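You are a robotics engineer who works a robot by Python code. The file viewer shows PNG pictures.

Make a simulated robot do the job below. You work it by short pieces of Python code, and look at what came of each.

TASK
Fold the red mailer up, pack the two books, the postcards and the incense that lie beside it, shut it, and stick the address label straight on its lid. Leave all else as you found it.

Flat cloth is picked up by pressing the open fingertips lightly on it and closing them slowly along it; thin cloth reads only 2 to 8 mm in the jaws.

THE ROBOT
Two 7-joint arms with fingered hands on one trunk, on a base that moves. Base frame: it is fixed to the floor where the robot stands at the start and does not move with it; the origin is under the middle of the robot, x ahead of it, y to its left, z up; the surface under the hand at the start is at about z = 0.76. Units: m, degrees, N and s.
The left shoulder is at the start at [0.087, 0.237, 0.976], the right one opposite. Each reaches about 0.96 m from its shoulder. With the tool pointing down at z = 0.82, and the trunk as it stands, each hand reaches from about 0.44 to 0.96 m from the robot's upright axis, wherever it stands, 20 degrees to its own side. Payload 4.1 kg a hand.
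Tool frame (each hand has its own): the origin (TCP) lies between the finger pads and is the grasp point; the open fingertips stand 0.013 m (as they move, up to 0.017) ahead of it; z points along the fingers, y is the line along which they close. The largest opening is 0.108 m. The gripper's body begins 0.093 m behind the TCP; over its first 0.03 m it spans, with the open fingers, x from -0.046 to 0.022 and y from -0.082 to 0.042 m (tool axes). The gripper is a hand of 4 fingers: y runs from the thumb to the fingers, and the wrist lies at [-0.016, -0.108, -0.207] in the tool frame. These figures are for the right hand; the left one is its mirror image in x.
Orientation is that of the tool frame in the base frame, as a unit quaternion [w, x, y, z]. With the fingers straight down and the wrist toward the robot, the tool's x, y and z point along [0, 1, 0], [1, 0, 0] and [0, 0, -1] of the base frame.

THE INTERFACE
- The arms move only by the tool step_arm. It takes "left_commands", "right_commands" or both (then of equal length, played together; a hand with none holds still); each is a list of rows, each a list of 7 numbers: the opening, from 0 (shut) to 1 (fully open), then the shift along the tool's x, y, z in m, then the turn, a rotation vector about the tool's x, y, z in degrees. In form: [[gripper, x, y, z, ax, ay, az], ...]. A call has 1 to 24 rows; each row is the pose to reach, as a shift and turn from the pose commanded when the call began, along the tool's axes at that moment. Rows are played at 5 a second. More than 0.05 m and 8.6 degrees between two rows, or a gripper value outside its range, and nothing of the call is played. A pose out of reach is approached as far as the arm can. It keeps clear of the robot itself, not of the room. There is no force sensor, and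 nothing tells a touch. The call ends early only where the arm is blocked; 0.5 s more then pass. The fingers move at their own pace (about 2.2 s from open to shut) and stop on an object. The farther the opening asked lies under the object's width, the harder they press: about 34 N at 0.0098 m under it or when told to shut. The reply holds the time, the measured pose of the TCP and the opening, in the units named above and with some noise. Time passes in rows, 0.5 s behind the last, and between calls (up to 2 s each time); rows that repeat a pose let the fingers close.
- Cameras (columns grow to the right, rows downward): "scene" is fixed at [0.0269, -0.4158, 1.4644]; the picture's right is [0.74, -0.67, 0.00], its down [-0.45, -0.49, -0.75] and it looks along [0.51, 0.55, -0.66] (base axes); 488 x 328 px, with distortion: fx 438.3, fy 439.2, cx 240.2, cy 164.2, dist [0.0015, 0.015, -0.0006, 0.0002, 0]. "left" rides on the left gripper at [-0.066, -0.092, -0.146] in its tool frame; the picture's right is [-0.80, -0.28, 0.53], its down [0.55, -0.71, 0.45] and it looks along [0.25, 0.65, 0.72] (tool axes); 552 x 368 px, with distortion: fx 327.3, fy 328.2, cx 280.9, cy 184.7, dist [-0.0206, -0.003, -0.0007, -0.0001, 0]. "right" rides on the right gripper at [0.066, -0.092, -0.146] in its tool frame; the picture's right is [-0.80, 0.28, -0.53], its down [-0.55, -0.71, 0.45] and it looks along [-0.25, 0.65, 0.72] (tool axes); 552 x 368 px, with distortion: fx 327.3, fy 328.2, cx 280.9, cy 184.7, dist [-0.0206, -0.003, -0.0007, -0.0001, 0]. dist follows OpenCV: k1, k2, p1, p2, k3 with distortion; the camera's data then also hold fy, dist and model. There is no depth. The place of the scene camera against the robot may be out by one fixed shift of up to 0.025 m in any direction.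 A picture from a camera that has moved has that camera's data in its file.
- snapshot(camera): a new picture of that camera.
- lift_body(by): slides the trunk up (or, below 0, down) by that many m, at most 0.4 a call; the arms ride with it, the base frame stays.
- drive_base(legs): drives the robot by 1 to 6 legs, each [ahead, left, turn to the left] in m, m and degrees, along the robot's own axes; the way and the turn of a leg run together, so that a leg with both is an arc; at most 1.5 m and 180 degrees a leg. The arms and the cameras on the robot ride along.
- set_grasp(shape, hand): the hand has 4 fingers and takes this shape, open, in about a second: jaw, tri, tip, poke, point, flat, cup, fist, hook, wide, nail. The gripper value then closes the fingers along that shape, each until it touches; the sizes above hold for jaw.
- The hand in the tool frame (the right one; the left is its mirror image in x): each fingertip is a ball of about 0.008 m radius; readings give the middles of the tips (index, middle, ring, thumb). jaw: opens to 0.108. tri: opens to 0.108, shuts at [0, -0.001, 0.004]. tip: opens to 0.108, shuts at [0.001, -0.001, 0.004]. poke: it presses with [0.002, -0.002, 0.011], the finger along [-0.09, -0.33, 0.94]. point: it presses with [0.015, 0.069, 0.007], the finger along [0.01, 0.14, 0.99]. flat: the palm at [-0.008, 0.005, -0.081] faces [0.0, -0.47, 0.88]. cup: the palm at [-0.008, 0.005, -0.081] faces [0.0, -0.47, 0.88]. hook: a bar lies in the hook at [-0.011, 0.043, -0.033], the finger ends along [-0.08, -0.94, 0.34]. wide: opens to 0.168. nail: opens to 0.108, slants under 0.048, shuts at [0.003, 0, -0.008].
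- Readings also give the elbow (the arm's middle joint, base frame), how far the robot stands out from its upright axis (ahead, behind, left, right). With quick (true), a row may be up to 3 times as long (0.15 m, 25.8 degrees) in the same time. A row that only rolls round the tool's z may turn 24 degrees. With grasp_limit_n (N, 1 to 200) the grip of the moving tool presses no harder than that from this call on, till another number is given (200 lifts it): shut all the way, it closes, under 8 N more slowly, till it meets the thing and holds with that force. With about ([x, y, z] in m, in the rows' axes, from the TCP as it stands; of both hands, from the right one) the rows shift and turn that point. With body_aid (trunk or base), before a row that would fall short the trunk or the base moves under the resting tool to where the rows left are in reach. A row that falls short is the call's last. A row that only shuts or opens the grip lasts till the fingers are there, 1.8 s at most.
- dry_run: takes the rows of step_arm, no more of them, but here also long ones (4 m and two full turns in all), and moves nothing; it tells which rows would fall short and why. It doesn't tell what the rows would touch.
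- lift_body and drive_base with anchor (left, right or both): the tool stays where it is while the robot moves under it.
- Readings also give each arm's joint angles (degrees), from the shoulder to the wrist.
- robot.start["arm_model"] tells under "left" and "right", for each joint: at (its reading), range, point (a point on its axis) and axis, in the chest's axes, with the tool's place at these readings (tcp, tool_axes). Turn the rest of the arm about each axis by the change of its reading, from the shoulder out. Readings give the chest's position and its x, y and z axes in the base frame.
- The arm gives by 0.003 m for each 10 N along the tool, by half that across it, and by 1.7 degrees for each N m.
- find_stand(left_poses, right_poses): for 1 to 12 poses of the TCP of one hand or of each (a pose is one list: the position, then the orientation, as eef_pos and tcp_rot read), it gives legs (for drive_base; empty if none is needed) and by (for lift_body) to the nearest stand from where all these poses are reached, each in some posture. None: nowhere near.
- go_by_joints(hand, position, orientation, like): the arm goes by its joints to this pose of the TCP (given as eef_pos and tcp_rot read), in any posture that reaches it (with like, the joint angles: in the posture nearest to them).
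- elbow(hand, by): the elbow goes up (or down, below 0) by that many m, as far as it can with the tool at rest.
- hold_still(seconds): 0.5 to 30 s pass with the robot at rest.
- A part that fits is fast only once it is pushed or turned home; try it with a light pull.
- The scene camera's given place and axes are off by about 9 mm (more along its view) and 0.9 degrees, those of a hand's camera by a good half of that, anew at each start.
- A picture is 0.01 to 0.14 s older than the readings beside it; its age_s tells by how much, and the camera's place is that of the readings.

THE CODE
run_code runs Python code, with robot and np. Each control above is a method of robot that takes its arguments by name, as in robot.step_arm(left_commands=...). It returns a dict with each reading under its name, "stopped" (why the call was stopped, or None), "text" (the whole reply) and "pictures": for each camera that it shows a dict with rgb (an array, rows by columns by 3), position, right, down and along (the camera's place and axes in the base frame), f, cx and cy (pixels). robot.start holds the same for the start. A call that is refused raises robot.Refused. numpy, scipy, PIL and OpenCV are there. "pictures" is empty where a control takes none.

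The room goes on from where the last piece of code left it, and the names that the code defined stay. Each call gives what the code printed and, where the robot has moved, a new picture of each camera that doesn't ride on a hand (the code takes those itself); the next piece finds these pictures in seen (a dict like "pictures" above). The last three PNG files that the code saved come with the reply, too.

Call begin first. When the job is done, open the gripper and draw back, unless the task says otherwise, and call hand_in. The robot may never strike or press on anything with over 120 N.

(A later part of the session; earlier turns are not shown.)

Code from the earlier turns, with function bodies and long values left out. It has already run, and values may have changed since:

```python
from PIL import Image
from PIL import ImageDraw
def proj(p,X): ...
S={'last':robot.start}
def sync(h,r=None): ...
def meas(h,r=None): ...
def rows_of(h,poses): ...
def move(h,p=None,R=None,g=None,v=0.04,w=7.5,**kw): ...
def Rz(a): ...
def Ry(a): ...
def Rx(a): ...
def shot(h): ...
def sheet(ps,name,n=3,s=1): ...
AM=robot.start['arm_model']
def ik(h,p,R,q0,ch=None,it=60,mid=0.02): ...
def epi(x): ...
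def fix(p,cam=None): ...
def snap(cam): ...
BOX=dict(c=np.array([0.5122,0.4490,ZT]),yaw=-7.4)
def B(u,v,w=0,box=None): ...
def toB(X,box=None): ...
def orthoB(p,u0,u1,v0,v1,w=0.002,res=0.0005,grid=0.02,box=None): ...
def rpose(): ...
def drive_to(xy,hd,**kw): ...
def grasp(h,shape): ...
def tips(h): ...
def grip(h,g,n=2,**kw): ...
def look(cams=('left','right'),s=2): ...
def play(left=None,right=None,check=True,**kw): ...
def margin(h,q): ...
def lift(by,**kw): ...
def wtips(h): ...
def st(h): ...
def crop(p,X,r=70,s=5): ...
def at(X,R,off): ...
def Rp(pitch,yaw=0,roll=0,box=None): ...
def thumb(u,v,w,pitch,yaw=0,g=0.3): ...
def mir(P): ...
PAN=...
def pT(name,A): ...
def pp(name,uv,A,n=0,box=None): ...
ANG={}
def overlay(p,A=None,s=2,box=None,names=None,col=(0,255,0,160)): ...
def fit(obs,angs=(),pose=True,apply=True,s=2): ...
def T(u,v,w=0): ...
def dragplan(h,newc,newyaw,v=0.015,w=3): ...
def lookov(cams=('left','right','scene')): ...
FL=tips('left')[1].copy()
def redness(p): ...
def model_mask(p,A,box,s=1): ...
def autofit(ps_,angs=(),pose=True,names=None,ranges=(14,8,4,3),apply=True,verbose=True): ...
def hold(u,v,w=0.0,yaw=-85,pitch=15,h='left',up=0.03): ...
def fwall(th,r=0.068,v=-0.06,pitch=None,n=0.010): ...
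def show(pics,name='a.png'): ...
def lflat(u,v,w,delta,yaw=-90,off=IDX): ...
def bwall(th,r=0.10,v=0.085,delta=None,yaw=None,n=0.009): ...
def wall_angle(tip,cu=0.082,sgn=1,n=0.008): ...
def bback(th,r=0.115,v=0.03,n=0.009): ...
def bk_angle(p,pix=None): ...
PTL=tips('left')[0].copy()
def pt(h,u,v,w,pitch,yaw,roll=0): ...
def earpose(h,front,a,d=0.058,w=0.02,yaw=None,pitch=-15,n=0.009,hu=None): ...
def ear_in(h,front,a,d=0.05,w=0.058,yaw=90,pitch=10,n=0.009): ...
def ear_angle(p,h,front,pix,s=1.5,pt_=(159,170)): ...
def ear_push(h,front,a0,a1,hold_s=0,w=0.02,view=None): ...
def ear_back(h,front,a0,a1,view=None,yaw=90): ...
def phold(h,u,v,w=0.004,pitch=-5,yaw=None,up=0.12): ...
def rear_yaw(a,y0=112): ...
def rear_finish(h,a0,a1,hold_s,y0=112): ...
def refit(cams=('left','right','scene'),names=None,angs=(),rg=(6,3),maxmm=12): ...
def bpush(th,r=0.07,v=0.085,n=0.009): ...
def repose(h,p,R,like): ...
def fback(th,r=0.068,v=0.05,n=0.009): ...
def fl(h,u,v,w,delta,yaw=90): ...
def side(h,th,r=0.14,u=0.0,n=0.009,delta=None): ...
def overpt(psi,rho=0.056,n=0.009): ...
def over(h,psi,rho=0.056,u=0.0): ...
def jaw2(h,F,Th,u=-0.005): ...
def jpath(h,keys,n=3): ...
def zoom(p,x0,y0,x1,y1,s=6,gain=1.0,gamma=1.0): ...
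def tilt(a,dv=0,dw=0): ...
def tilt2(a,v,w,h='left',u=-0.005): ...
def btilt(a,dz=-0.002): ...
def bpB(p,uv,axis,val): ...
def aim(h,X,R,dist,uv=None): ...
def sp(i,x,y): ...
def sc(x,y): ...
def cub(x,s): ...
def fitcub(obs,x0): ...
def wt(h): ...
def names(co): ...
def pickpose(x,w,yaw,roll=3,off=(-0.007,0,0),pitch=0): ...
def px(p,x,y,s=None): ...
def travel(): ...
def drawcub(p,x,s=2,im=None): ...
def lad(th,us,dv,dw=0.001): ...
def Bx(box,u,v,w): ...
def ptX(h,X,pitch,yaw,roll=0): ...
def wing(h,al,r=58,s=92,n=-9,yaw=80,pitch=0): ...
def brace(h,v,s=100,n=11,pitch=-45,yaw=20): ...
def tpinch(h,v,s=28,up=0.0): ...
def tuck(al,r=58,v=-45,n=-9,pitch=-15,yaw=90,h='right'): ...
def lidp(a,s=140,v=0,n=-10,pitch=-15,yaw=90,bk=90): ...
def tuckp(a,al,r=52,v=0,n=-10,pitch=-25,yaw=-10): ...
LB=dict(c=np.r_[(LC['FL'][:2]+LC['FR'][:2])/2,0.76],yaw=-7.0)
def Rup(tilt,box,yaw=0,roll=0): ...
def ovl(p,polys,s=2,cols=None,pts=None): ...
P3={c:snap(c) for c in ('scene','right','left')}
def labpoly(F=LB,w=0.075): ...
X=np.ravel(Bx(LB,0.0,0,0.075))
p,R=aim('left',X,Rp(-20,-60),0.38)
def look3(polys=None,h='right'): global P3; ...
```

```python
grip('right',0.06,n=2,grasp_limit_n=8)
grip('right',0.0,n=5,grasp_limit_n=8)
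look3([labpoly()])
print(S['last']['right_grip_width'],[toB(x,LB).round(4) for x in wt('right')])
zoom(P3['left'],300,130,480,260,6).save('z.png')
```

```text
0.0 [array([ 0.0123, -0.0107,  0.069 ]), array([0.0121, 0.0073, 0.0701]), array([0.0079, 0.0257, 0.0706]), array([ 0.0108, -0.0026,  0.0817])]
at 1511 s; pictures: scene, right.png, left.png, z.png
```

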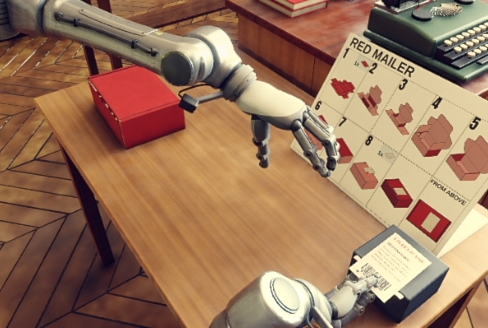

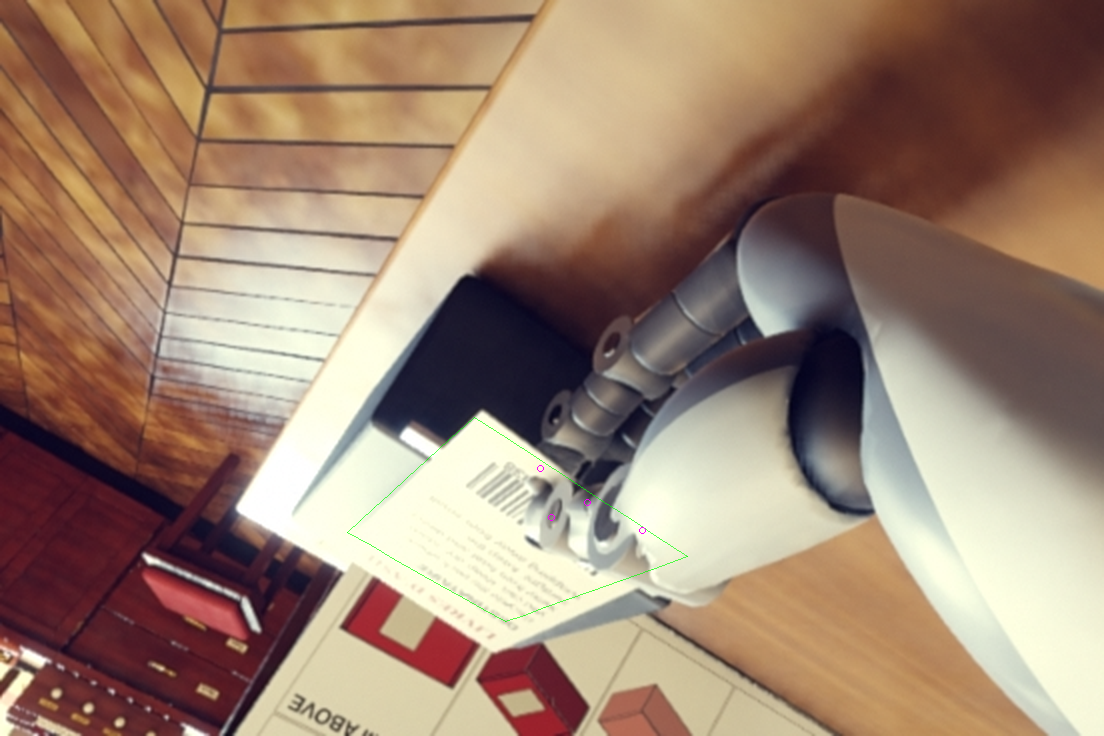

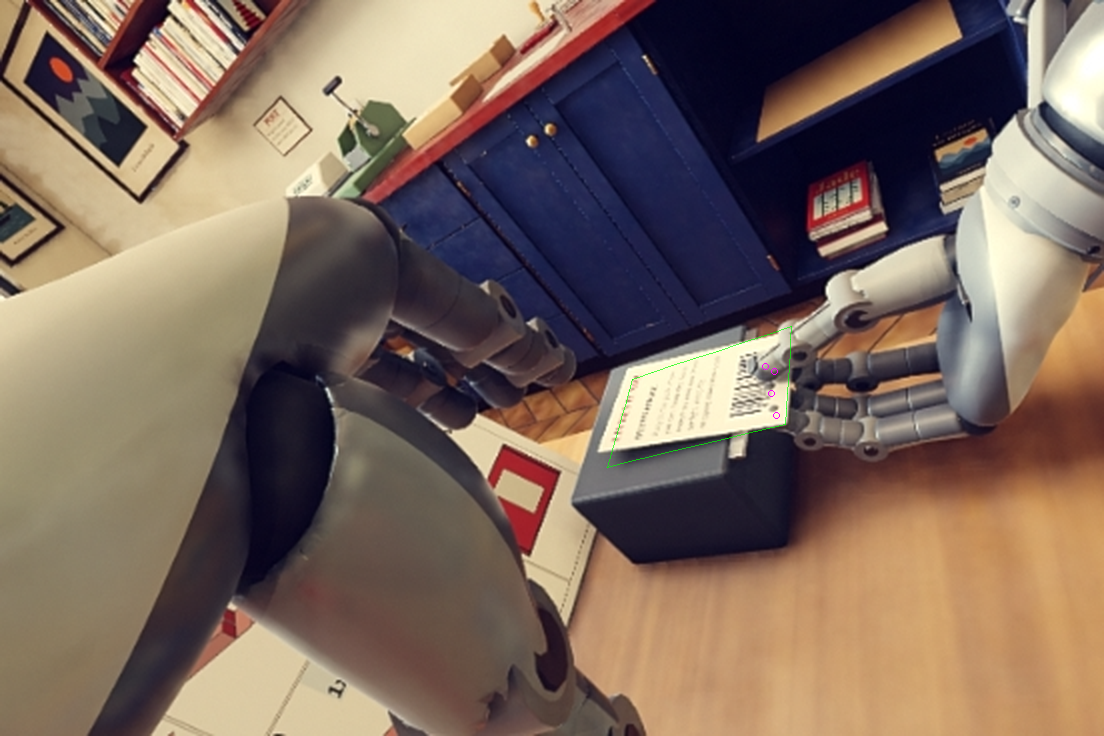

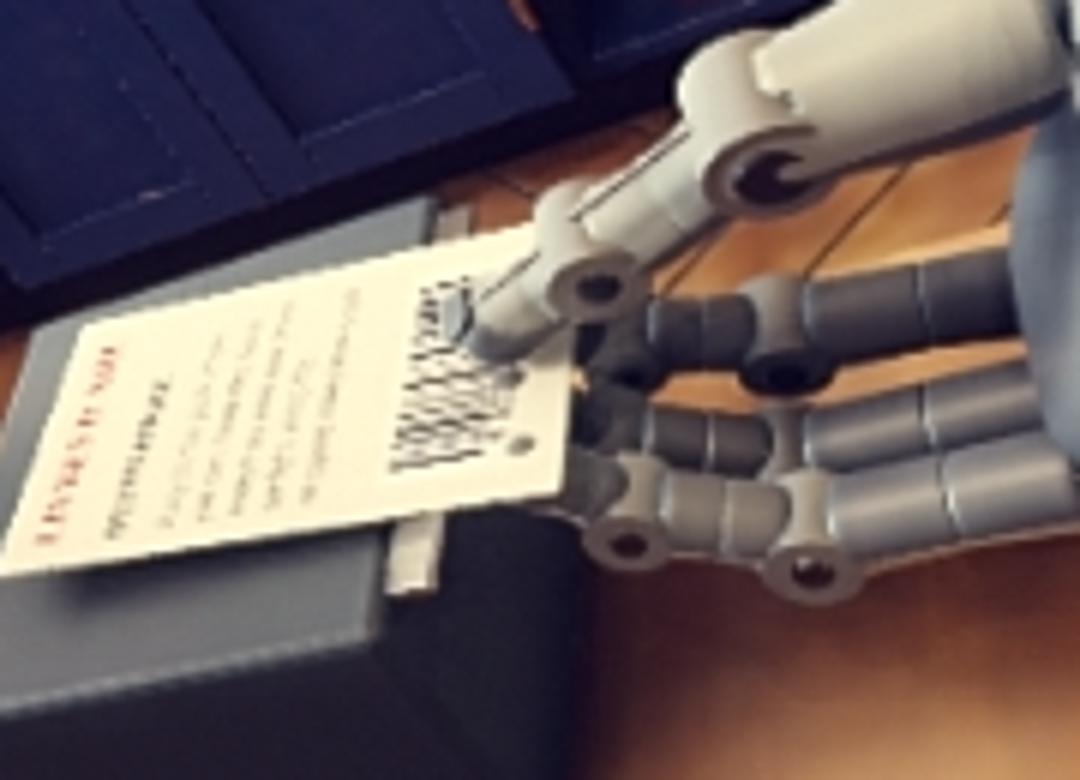

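```python
move('right',np.ravel(Bx(LB,0.004,0,0.085)),v=0.003)
move('right',np.ravel(Bx(LB,-0.01,0,0.11)),v=0.007)
robot.hold_still(seconds=1.0)
look3([])
print(S['last']['right_grip_width'],tips('right').round(4))
```

```text
0.0 [[ 0.0092  0.0061  0.0043]
 [-0.0088  0.005   0.0042]
 [-0.027   0.004   0.    ]
 [ 0.0011 -0.0066  0.0029]]
at 1515 s; pictures: scene, scene.png, right.png, left.png
```

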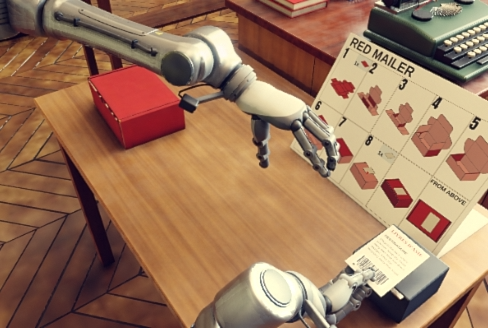

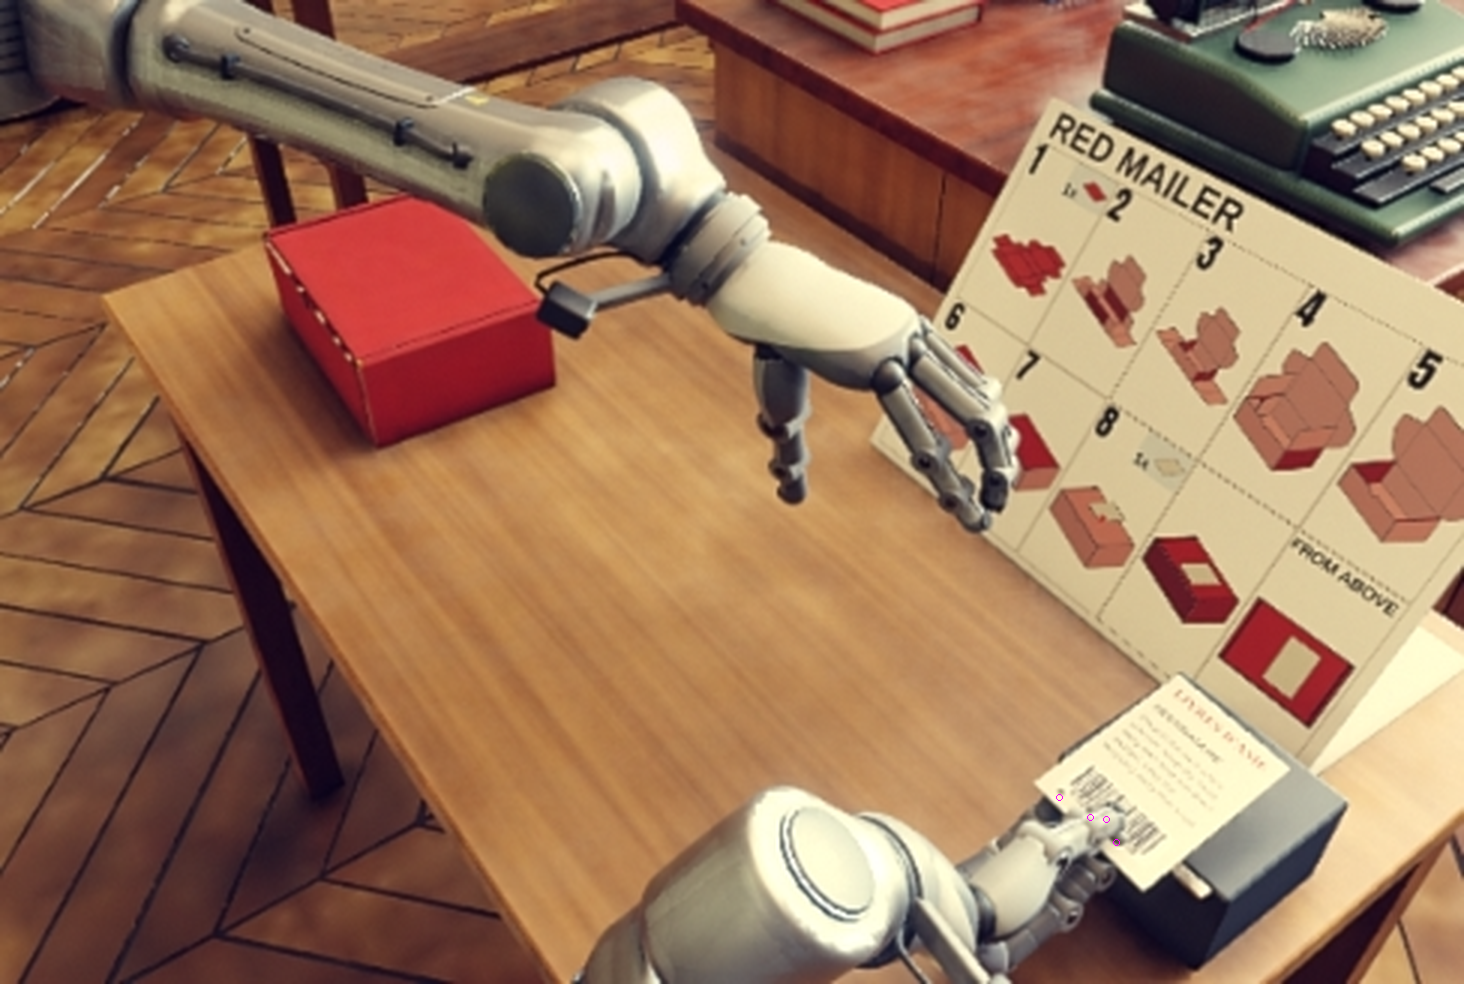

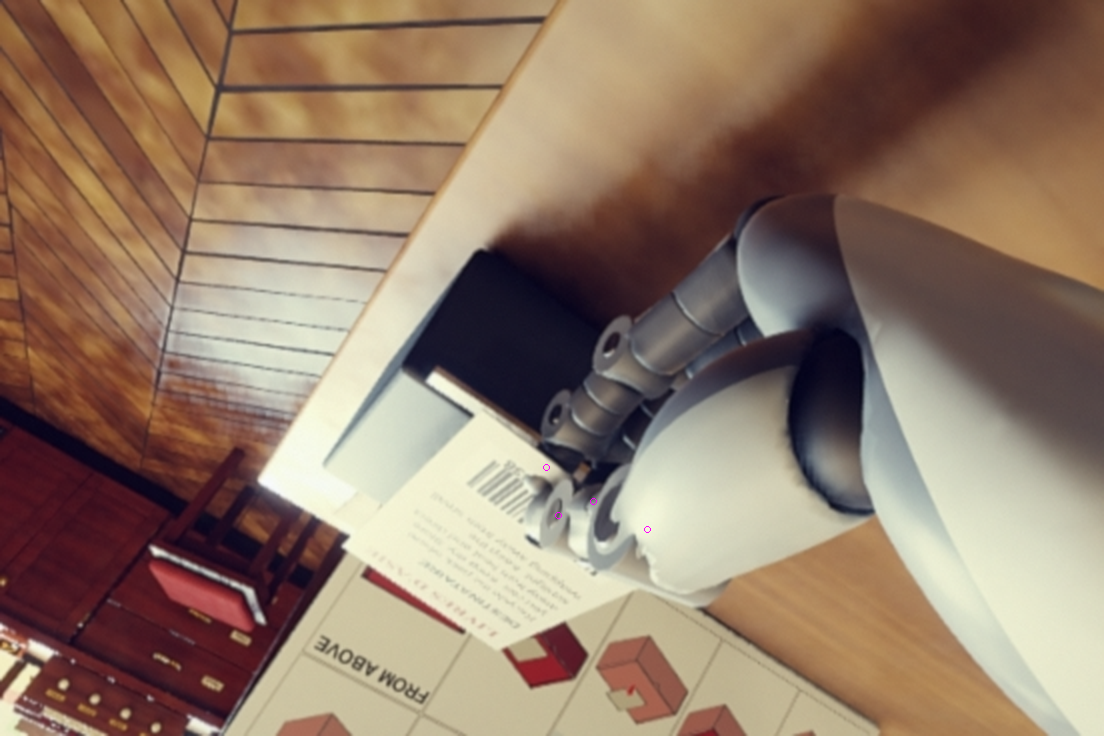

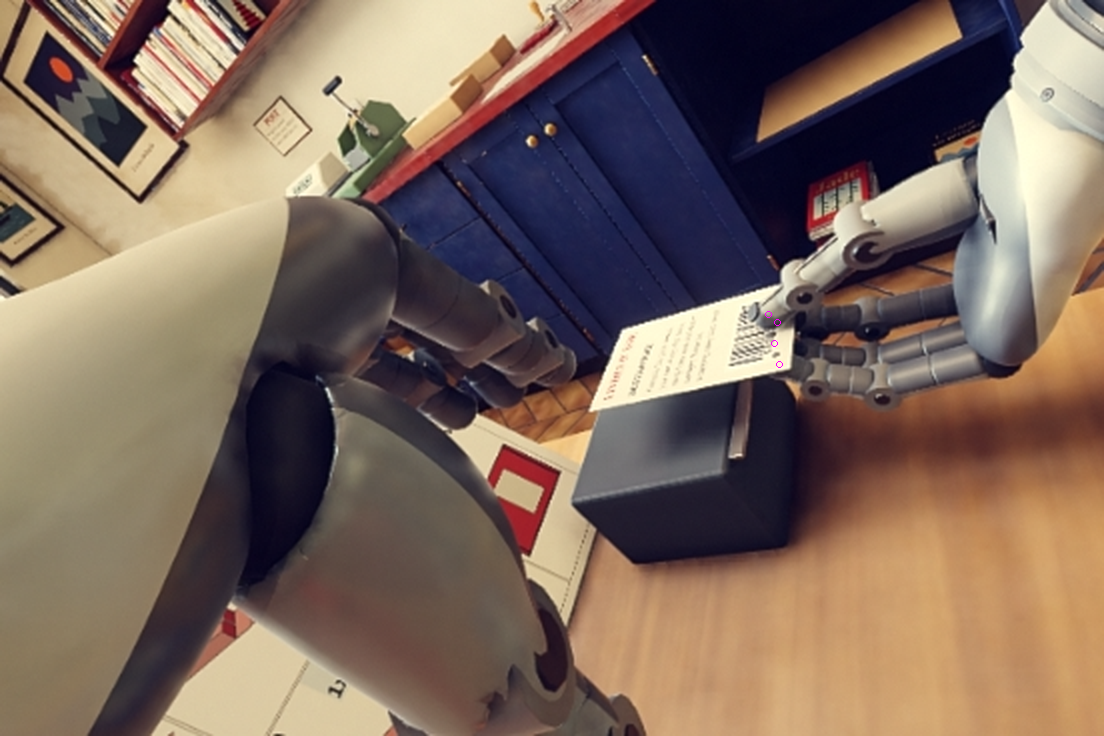

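```python
from scipy.optimize import least_squares
from scipy.spatial.transform import Rotation as Rot
LC=np.array([[0,0.038,0],[0.115,0.038,0],[0.115,-0.038,0],[0,-0.038,0]])  # NL, FL, FR, NR
def labfit(obs,p0,R0):
    def f(x):
        R=R0@Rot.from_rotvec(x[3:]).as_matrix(); Pw=p0+x[:3]+LC@R.T
        return np.concatenate([proj(p,Pw[k])[0]-np.array(uv) for k,(p,uv) in obs])
    r=least_squares(f,np.zeros(6)); x=r.x
    return p0+x[:3],R0@Rot.from_rotvec(x[3:]).as_matrix(),r.fun.reshape(-1,2)
ps_,pr_,pl_=P3['scene'],P3['right'],P3['left']
obs=[(0,px(ps_,1034,782)),(1,px(ps_,1178,674)),(2,px(ps_,1292,765)),(3,px(ps_,1143,892)),
     (3,px(pr_,478,413)),(2,px(pr_,343,546)),(1,px(pr_,499,651)),
     (0,px(pl_,791,371)),(1,px(pl_,589,411)),(2,px(pl_,622,329))]
Pm,Rm=meas('right')
pL,RL,res=labfit(obs,np.ravel(Bx(LB,-0.018,0,0.11)),Rz(-7))
print(toB(pL,LB),Rot.from_matrix(Rz(7)@RL).as_euler('ZYX',degrees=True)); print(res.round(1))
print('in tool',Rm.T@(pL-Pm),Rot.from_matrix(Rz(7)@Rm@np.linalg.inv(Rup(0,{'yaw':0}))).as_euler('ZYX',degrees=True))
print([toB(x,LB).round(4) for x in pL+LC@RL.T])
LT=dict(p=Rm.T@(pL-Pm),R=Rm.T@RL)
def labw(h='right',LT_=None):
    L=LT_ or LT; Pm,Rm=meas(h); return Pm+Rm@L['p']+LC@(Rm@L['R']).T
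sheet([ovl(ps_,[labw()],s=6).crop((1950,1250,2700,1850)),ovl(pr_,[labw()],s=4).crop((600,750,1350,1350)),ovl(pl_,[labw()],s=6).crop((1700,750,2450,1350))],'z.png',n=2)
```

```text
[-0.0186 -0.0003  0.1094] [ 0.1744 -4.7176  3.1009]
[[-0.   0.4]
 [ 0.1  0.1]
 [-0.2  0.5]
 [ 0.7 -1.1]
 [ 1.5 -1. ]
 [-0.6  1.3]
 [ 0.1 -1.3]
 [-0.9 -2.2]
 [-0.4  0.8]
 [-0.9  0.2]]
in tool [-0.0006 -0.0009 -0.0083] [-0.1095 -0.3502 -0.0931]
[array([-0.0189,  0.0376,  0.1114]), array([0.0957, 0.038 , 0.1209]), array([ 0.0963, -0.0379,  0.1168]), array([-0.0184, -0.0383,  0.1073])]
at 1515 s; pictures: z.png
```

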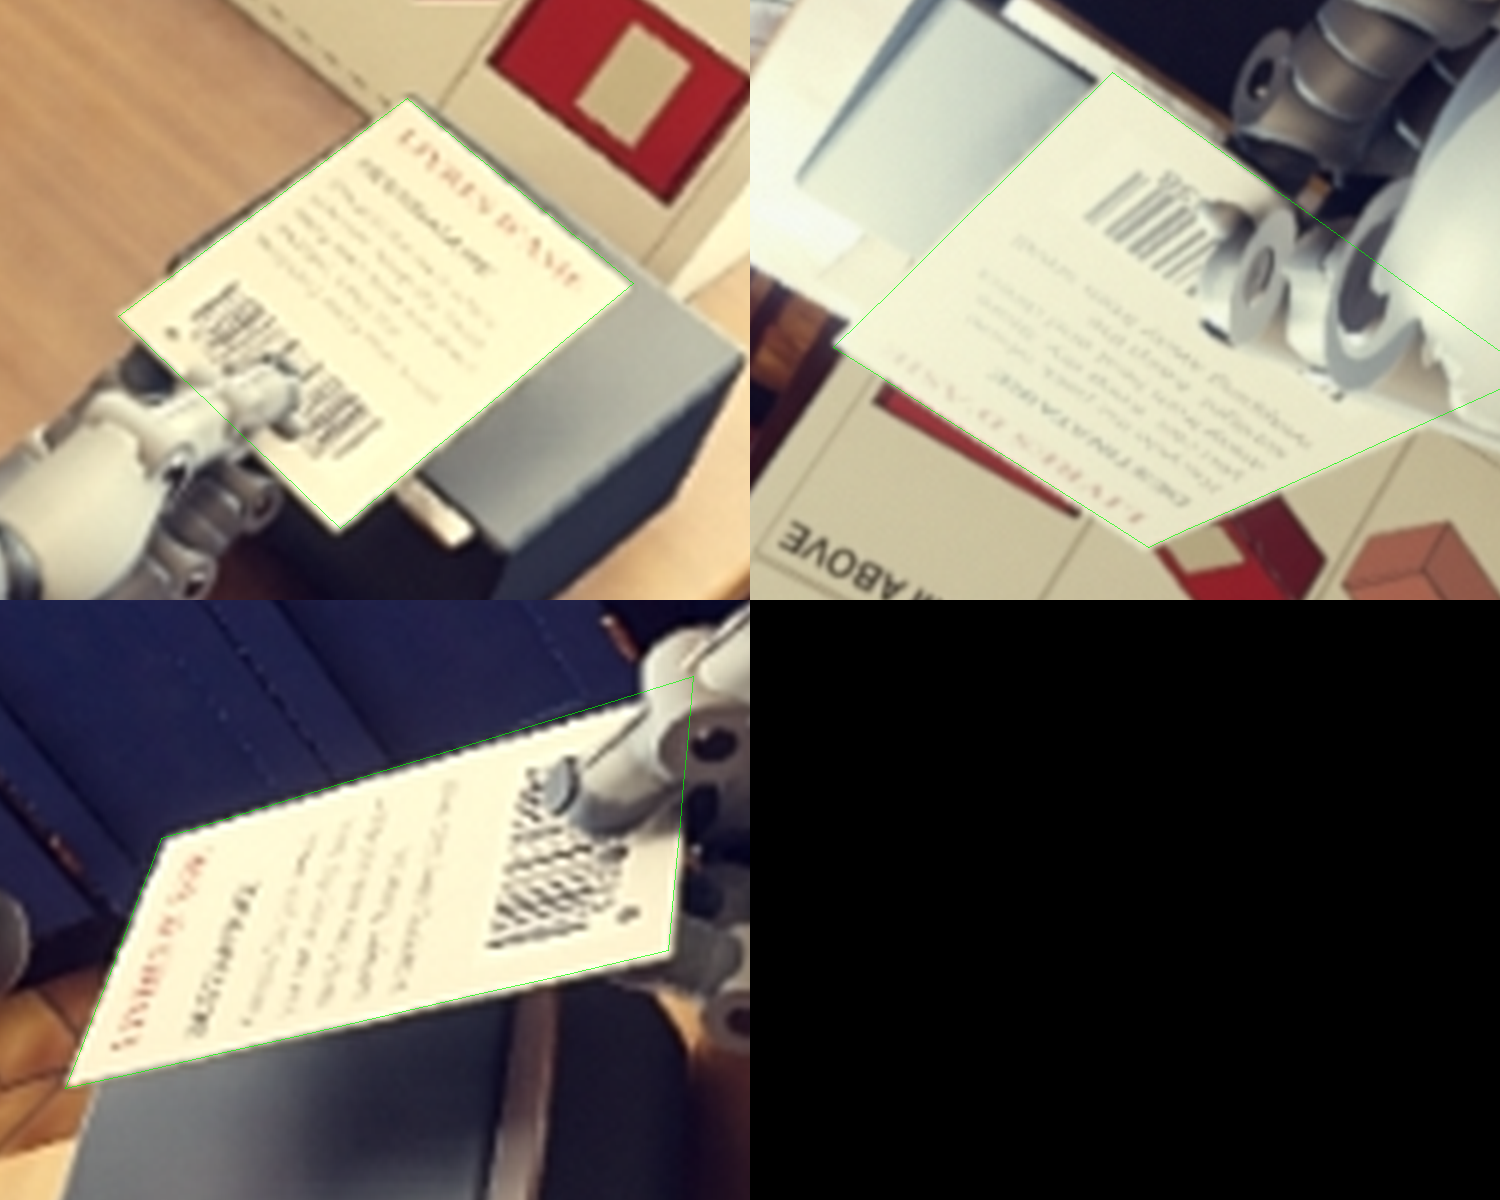

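```python
move('right',np.ravel(Bx(LB,-0.10,0,0.19)),v=0.015)
print(PTL,FL,ANG); print({k:(np.round(v[3],4).tolist()) for k,v in PAN.items() if 'lid' in k})
```

```text
[-0.015   0.0666  0.    ] [ 0.0119  0.1138 -0.0211] {'F': 90, 'Bk': 90, 'eBL': 90, 'lid': 90, 'eFR': 90, 'eFL': 90, 'eBR': 90, 'SL': 90, 'GL': 90, 'IL': 90, 'SR': 90, 'GR': 90, 'IR': 90, 'WR': 88, 'WL': 89, 'T': 87}
{'lid': [[166, -110], [324, -110], [324, 110], [166, 110]]}
at 1518 s; pictures: scene
```

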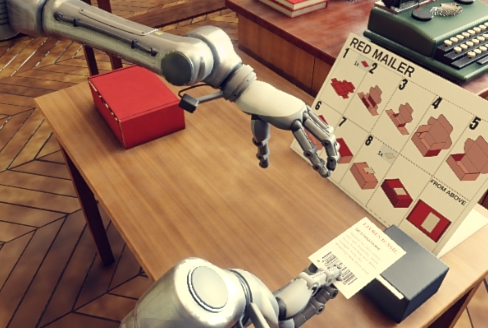

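```python
def labpose(tilt,du=0,dv=0,dw=0,yaw=0,roll=0,LT_=None):
    L=LT_ or LT
    RLw=Rz(BOX['yaw']+yaw)@Ry(tilt)@Rx(roll)
    far=np.ravel(B(0.0575+du,-0.019+dv,0.086+dw))
    pLw=far-RLw@np.array([0.115,0,0])
    R=RLw@L['R'].T
    return pLw-R@L['p'],R
pR,RR=labpose(16)
print(toB(pR),toB(pR+tips('right')@RR.T))
ch0=None
for (bu,bv) in [(-0.72,0.12),(-0.72,0.05),(-0.66,0.12),(-0.66,0.05),(-0.66,0.18)]:
    b=np.ravel(B(bu,bv,0))
    for z in (1.229,1.30):
        ch=(np.r_[b[:2],z],Rz(BOX['yaw']))
        try:
            q,e,a,pts=ik('right',pR,RR,S['last']['right_joint angles'],ch)
            pl,Rl,_=ptX('left',B(0.048,-0.019,0.097),0,-70)
            q2,e2,a2,pts2=ik('left',pl,Rl,S['last']['left_joint angles'],ch)
            print(bu,bv,z,q.round(),round(e,4),round(a,1),'|',q2.round(),round(e2,4),round(a2,1))
        except Exception as ex: print(ex)
print(np.array(AM['right']['range']),np.array(AM['left']['range']))
```

```text
[-0.0455 -0.0197  0.114 ] [[-0.0443 -0.0271  0.1078]
 [-0.0443 -0.0095  0.1071]
 [-0.0472  0.0071  0.1087]
 [-0.0405 -0.0204  0.1192]]
-0.72 0.12 1.229 [ 51.  41. -73. 110.  27. -81. -99.] 0.0 0.0 | [ 73.  15. -70.  51.  92. -48. -28.] 0.0 0.0
-0.72 0.12 1.3 [  44.   36.  -73.  102.   19.  -75. -101.] 0.0 0.0 | [ 70.   5. -63.  32.  93. -48. -44.] 0.0 0.0
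-0.72 0.05 1.229 [ 54.  32. -75. 106.  27. -85. -96.] 0.0 0.0 | [ 70.  24. -69.  60.  93. -49. -30.] 0.0 0.0
-0.72 0.05 1.3 [ 47.  27. -74.  97.  19. -79. -99.] 0.0 0.0 | [ 66.  17. -66.  47.  93. -47. -40.] 0.0 0.0
-0.66 0.12 1.229 [ 46.  42. -74. 120.  22. -87. -95.] 0.0 0.0 | [ 73.  25. -81.  75.  84. -40.  -7.] 0.0 0.0
-0.66 0.12 1.3 [ 38.  38. -73. 111.  14. -81. -98.] 0.0 0.0 | [ 68.  20. -81.  66.  84. -37. -14.] 0.0 0.0
-0.66 0.05 1.229 [ 51.  33. -77. 116.  23. -91. -91.] 0.0 0.0 | [ 71.  33. -79.  81.  86. -40. -12.] 0.0 0.0
-0.66 0.05 1.3 [ 42.  29. -75. 106.  14. -86. -96.] 0.0 0.0 | [ 65.  28. -79.  73.  85. -38. -18.] 0.0 0.0
-0.66 0.18 1.229 [ 42.  50. -71. 123.  22. -82. -99.] 0.0 0.0 | [ 75.  17. -81.  67.  84. -40.  -6.] 0.0 0.0
-0.66 0.18 1.3 [  36.   45.  -71.  114.   15.  -76. -101.] 0.0 0.0 | [ 70.  11. -80.  57.  84. -37. -15.] 0.0 0.0
[[ -66.  170.]
 [ -23.  147.]
 [-147.  147.]
 [   2.  144.]
 [-164.  164.]
 [-115.  115.]
 [-172.  172.]] [[ -66.  170.]
 [ -23.  147.]
 [-147.  147.]
 [   2.  144.]
 [-164.  164.]
 [-115.  115.]
 [-172.  172.]]
at 1518 s; pictures: none, as the robot has not moved
```

```python
lift(0.04)
b=np.ravel(B(-0.70,0.12,0))
x0,y0,h0=rpose()
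drive_to((x0+0.05,b[1]),h0)
drive_to(b[:2],BOX['yaw'])
robot.hold_still(seconds=1.0)
S['last']=robot.hold_still(seconds=0.5); sync('left'); sync('right')
print(toB(meas('left')[0]),toB(meas('right')[0]))
look3([labw()])
```

```text
chest [-0.2971, 0.0435, 1.2687] None
base [-0.2555  0.7395 -6.8   ] None
base [ -0.1719   0.7397 -10.6   ] None
[0.0743 0.0832 0.2468] [-0.0154 -0.1013  0.2333]
at 1527 s; pictures: scene, scene.png, right.png, left.png
```

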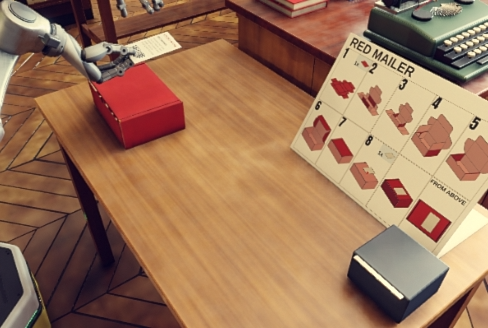

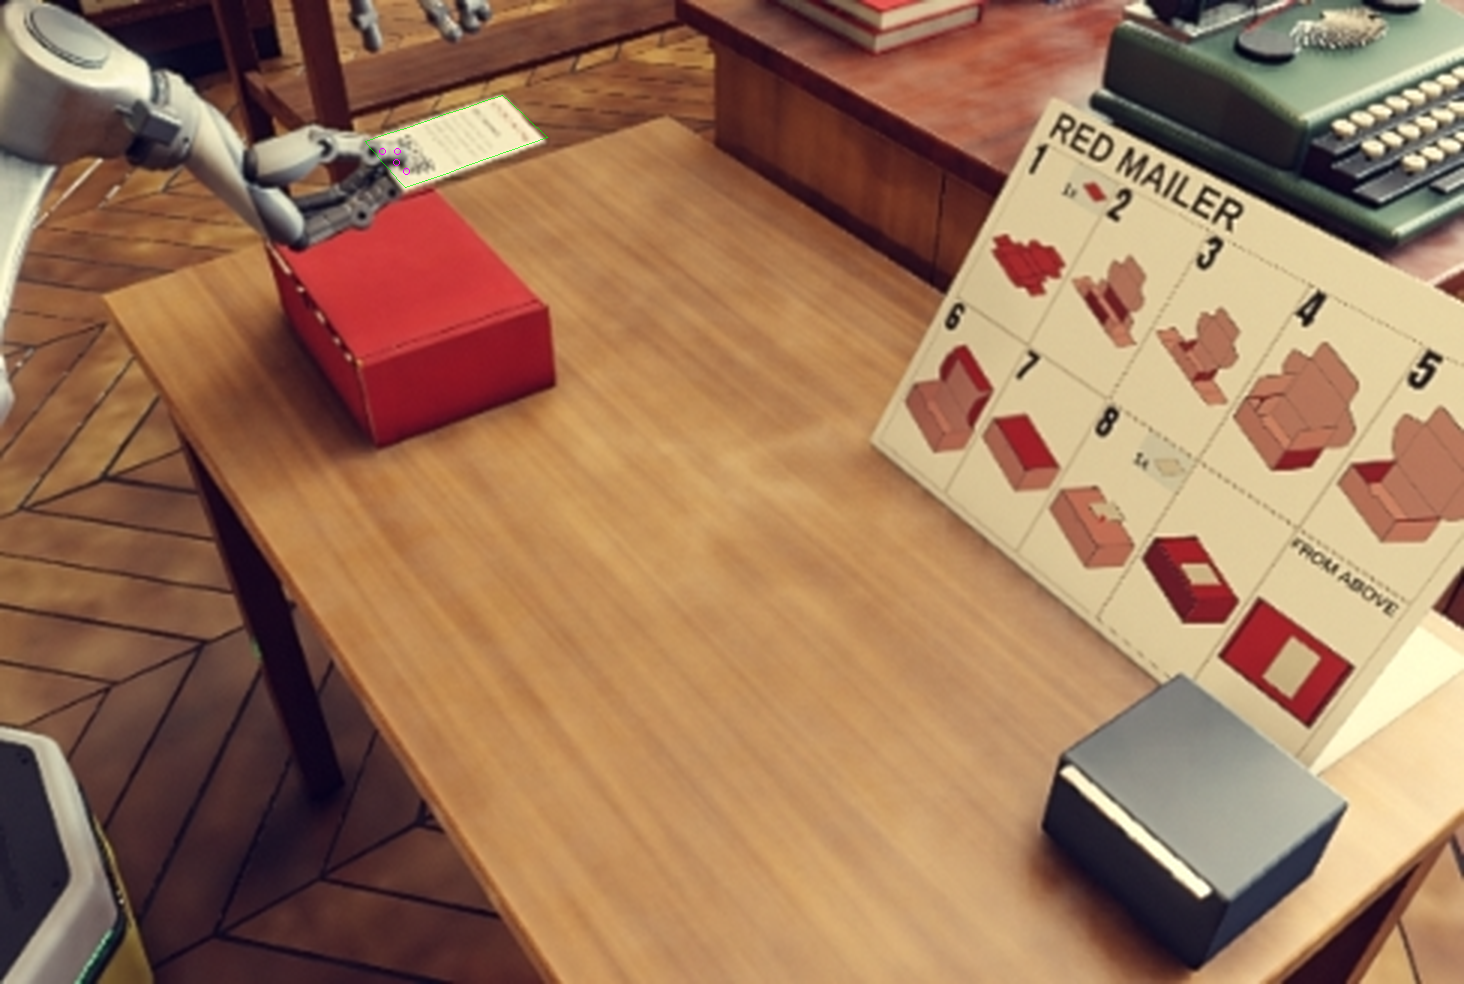

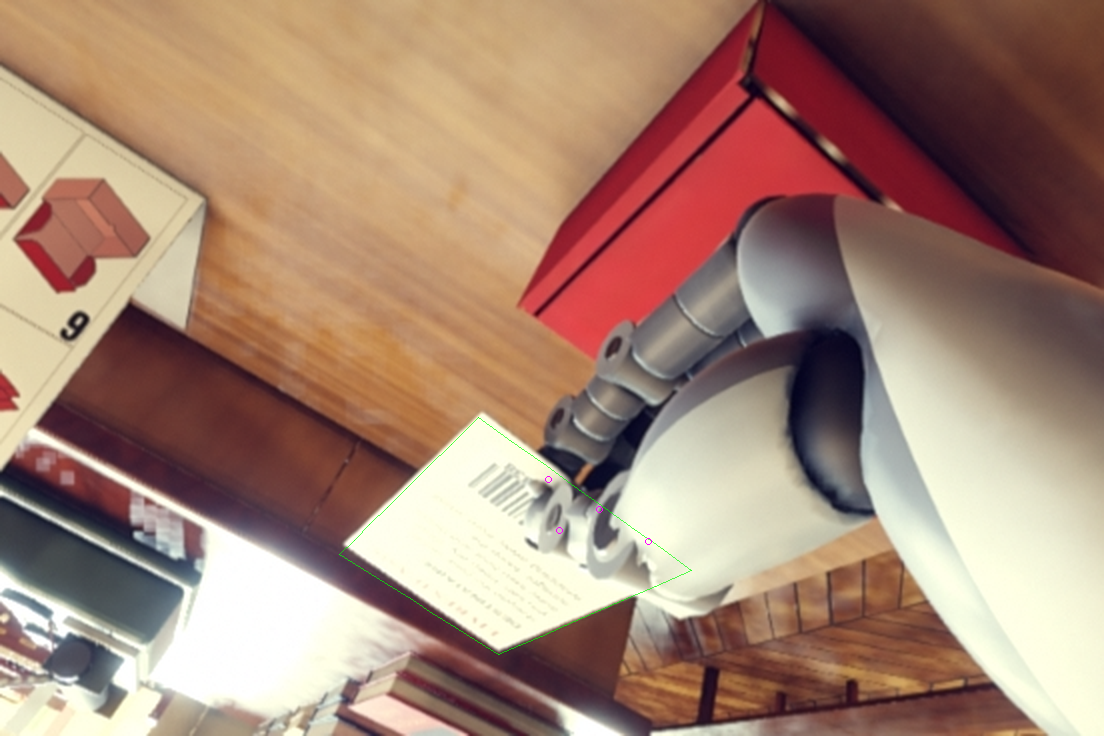

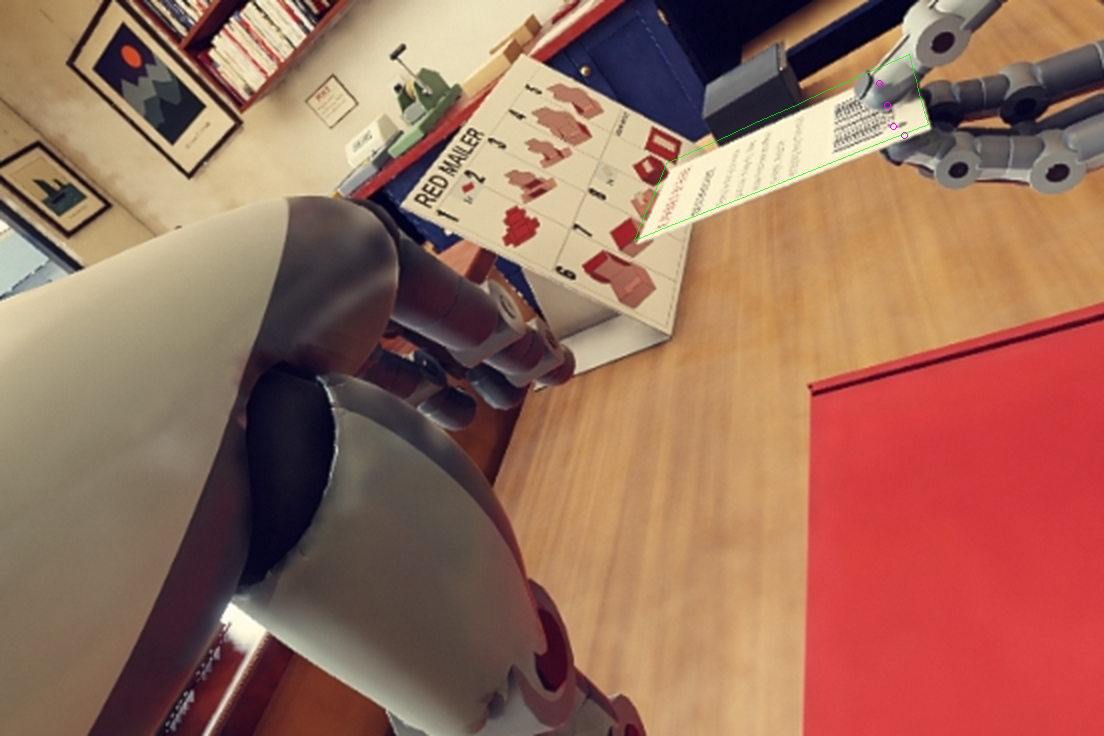

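```python
Xc=np.ravel(B(0,0,0.086))
for pitch in (10,20,30):
  for yaw in (-60,-75,-90):
    for dist in (0.34,0.40):
        p,R=aim('left',Xc,Rp(pitch,yaw),dist,uv=(400,175))
        t=robot.dry_run(left_commands=rows_of('left',[(p,R,1.0)]))['text']
        print(pitch,yaw,dist,toB(p).round(3),t[:30].replace('\n',' '))
```

```text
10 -60 0.34 [0.034 0.102 0.243] every row is in reach left fin
10 -60 0.4 [0.025 0.124 0.299] every row is in reach left fin
10 -75 0.34 [0.059 0.09  0.243] every row is in reach left fin
10 -75 0.4 [0.056 0.113 0.299] every row is in reach left fin
10 -90 0.34 [0.081 0.072 0.243] left hand would fall short: ro
10 -90 0.4 [0.084 0.094 0.299] every row is in reach left fin
20 -60 0.34 [0.048 0.078 0.253] every row is in reach left fin
20 -60 0.4 [0.044 0.09  0.312] every row is in reach left fin
20 -75 0.34 [0.067 0.063 0.253] every row is in reach left fin
20 -75 0.4 [0.066 0.076 0.312] every row is in reach left fin
20 -90 0.34 [0.081 0.043 0.253] left hand would fall short: ro
20 -90 0.4 [0.084 0.056 0.312] left hand would fall short: ro
30 -60 0.34 [0.063 0.052 0.258] left hand would fall short: ro
30 -60 0.4 [0.064 0.056 0.318] left hand would fall short: ro
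30 -75 0.34 [0.074 0.034 0.258] left hand would fall short: ro
30 -75 0.4 [0.077 0.037 0.318] left hand would fall short: ro
30 -90 0.34 [0.081 0.013 0.258] left hand would fall short: ro
30 -90 0.4 [0.084 0.016 0.318] left hand would fall short: ro
at 1527 s; pictures: scene
```

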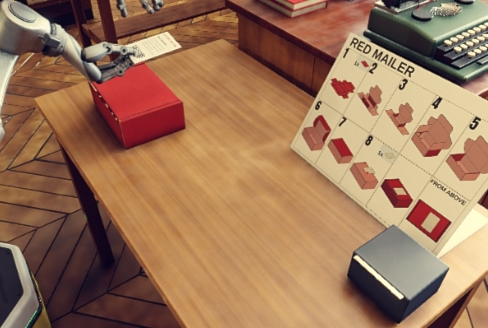

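```python
move('right',np.ravel(B(-0.07,-0.16,0.22)),v=0.02)
p,R=aim('left',Xc,Rp(10,-75),0.40,uv=(400,175))
move('left',p,R)
S['last']=robot.hold_still(seconds=0.8)
def boxtop(box=None,w=0.086):
    b=box or BOX
    return np.array([np.ravel(Bx(b,u,v,w)) for u,v in [(-0.083,0.122),(0.083,0.122),(0.083,-0.122),(-0.083,-0.122)]])
def target(w=0.0862):
    return np.array([np.ravel(B(u,-0.019+v,w)) for u,v in [(-0.0575,0.038),(0.0575,0.038),(0.0575,-0.038),(-0.0575,-0.038)]])
look3([boxtop(),target()],h=None)
```

```text
at 1532 s; pictures: scene, scene.png, right.png, left.png
```

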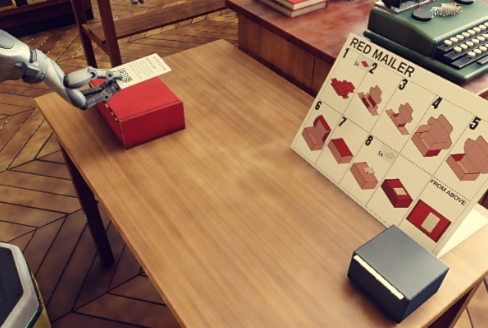

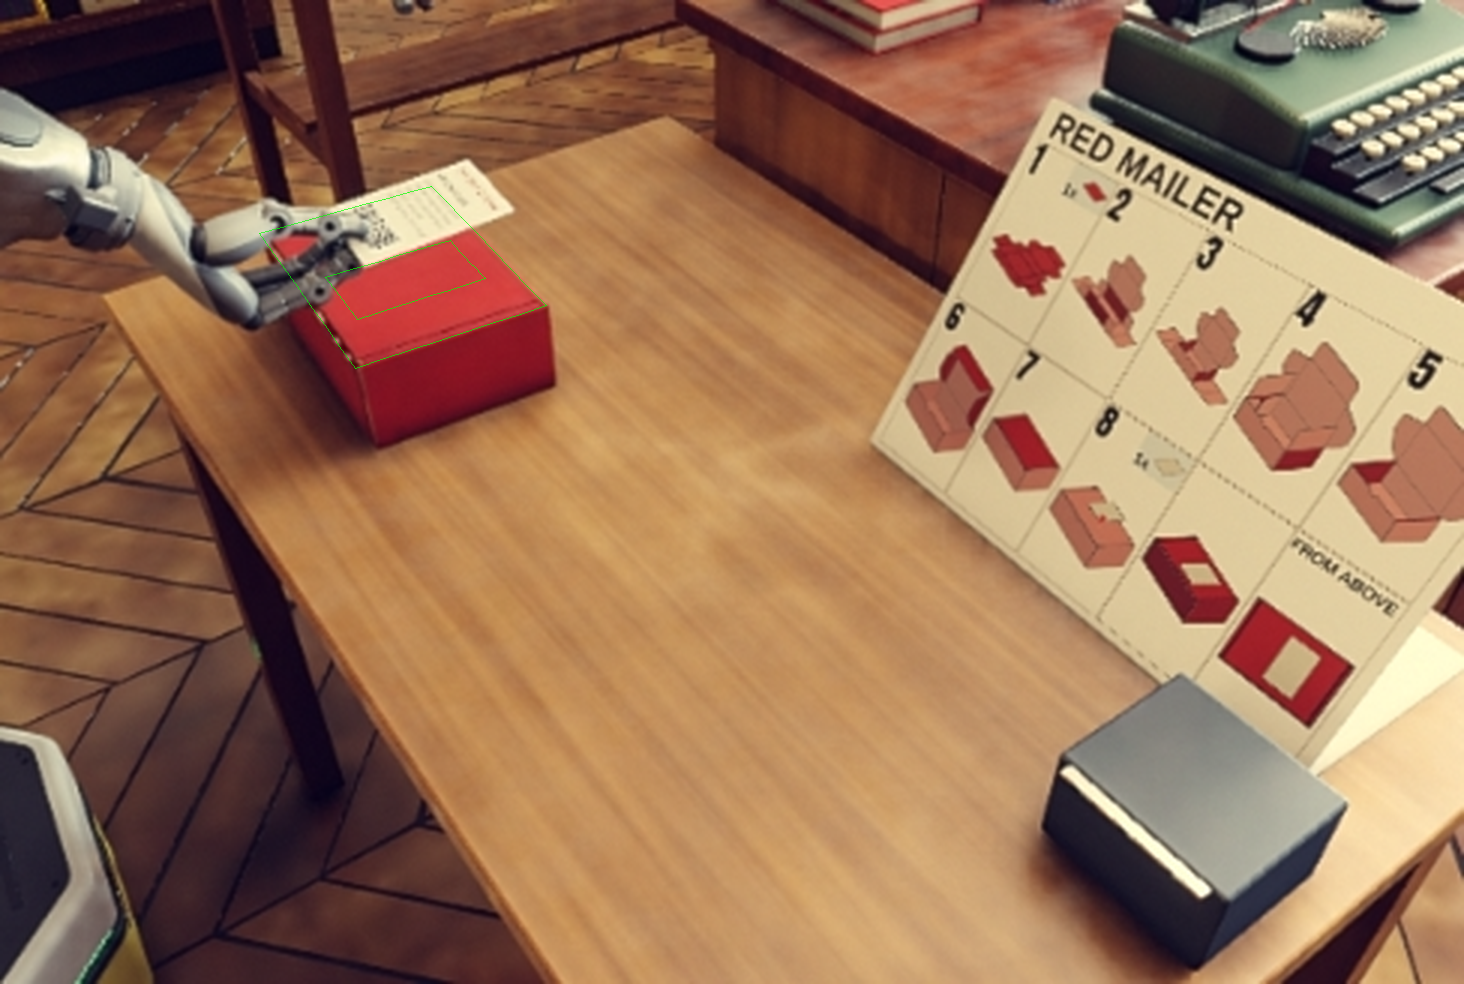

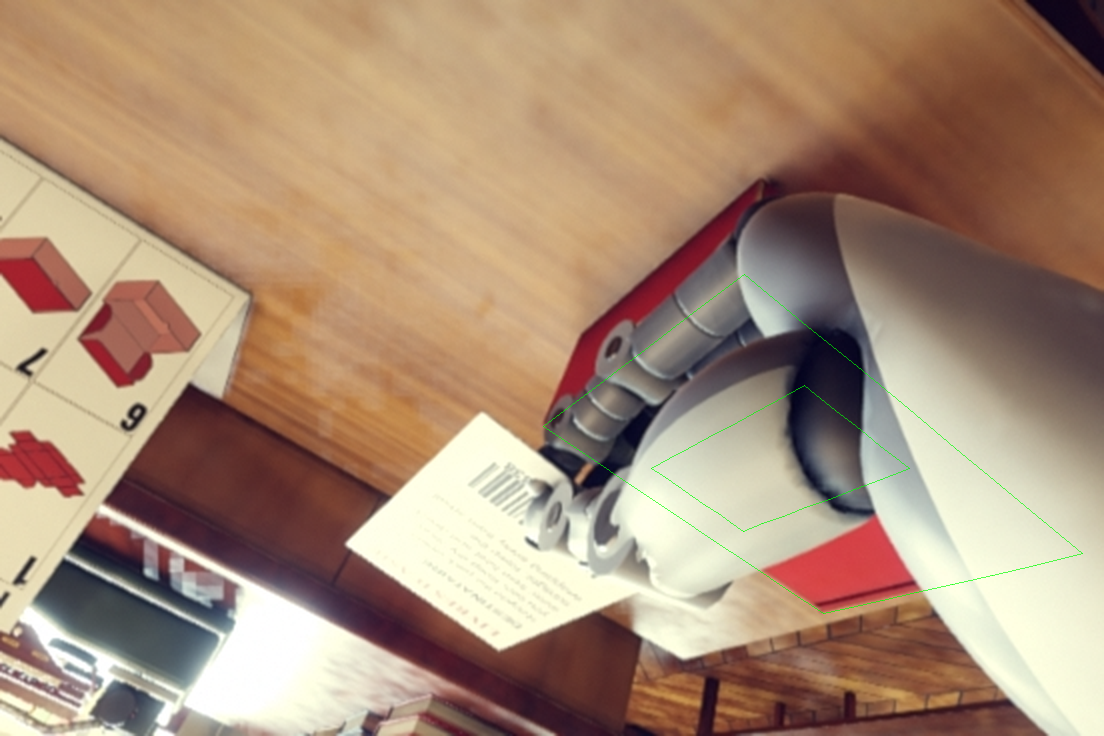

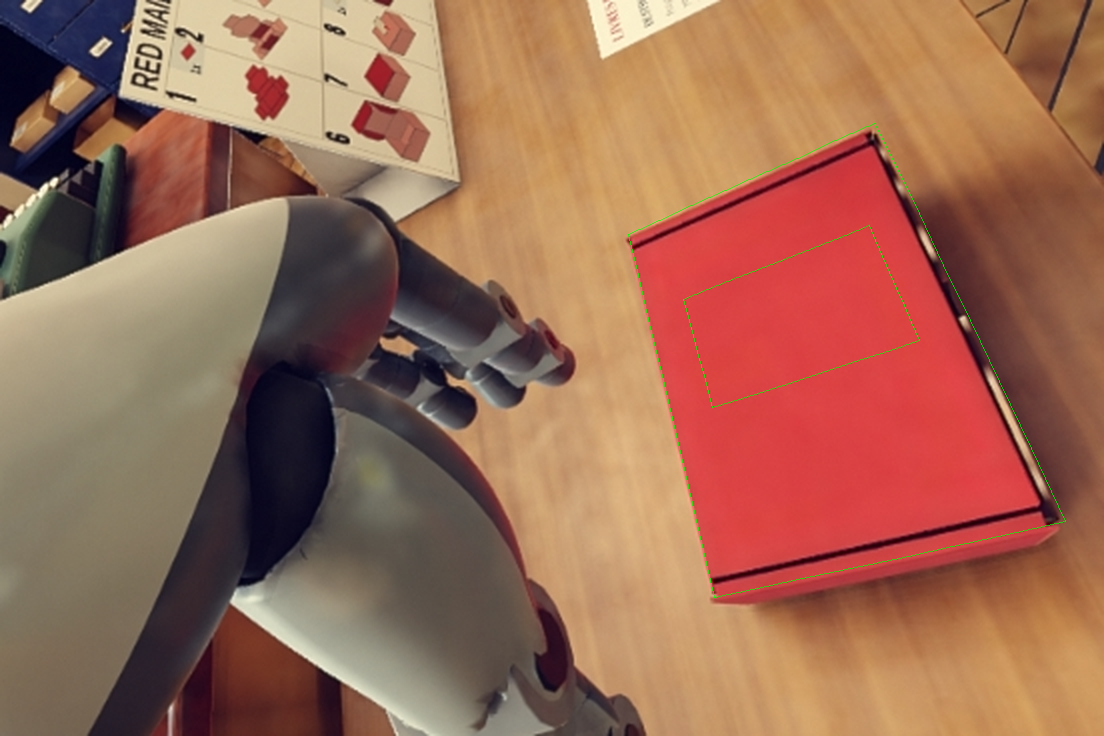

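```python
import cv2
def rect(p,w=0.086,ur=(-0.11,0.11),vr=(-0.15,0.15),res=0.00025,box=None):
    b=box or BOX
    us=np.arange(ur[1],ur[0],-res); vs=np.arange(vr[1],vr[0],-res)
    U,Vv=np.meshgrid(us,vs,indexing='ij')
    X_=np.stack([U.ravel(),Vv.ravel(),np.full(U.size,w)],1)@Rz(b['yaw']).T+b['c']
    uv=proj(p,X_).astype(np.float32).reshape(U.shape+(2,))
    return cv2.remap(p['rgb'],uv[...,0],uv[...,1],cv2.INTER_CUBIC),us,vs
def gridim(im,us,vs,ul=(),vl=()):
    I_=Image.fromarray(im); d=ImageDraw.Draw(I_,'RGBA')
    for u in ul:
        y=(us[0]-u)/(us[0]-us[1]); d.line([(0,y),(I_.width,y)],fill=(0,255,0,150))
    for v in vl:
        x=(vs[0]-v)/(vs[0]-vs[1]); d.line([(x,0),(x,I_.height)],fill=(0,255,0,150))
    return I_
im,us,vs=rect(P3['left'])
gridim(im,us,vs,(-0.079,0,0.083),(-0.11,0,0.11)).save('z.png')
def lines(im,us,vs):
    g=im.astype(float)
    out={}
    # dark slits at the sides
    for name,v0 in (('L',0.112),('R',-0.112)):
        pts=[]
        for u in np.arange(-0.065,0.07,0.005):
            i=np.argmin(abs(us-u)); js=np.where(abs(vs-v0)<0.008)[0]
            pr=g[i-4:i+5,js,0].mean(0); wgt=np.clip(np.median(pr)-pr-15,0,None)
            if wgt.sum()>0: pts.append((u,(wgt*vs[js]).sum()/wgt.sum()))
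        pts=np.array(pts); c=np.polyfit(pts[:,0],pts[:,1],1); out[name]=(round(np.degrees(c[0]),2),round(c[1],4))
    pts=[]
    for v in np.arange(-0.1,0.101,0.005):
        j=np.argmin(abs(vs-v)); is_=np.where(abs(us-0.083)<0.008)[0]
        pr=g[is_,j-4:j+5,1].mean(1); d=np.abs(np.gradient(pr)); d=np.clip(d-d.max()*0.4,0,None)
        pts.append((v,(d*us[is_]).sum()/d.sum()))
    pts=np.array(pts); c=np.polyfit(pts[:,0],pts[:,1],1); out['back']=(round(-np.degrees(c[0]),2),round(c[1],4))
    return out
print(lines(im,us,vs))
```

```text
{'L': (np.float64(-0.07), np.float64(0.1136)), 'R': (np.float64(-0.27), np.float64(-0.1103)), 'back': (np.float64(-0.03), np.float64(0.0837))}
at 1532 s; pictures: z.png
```

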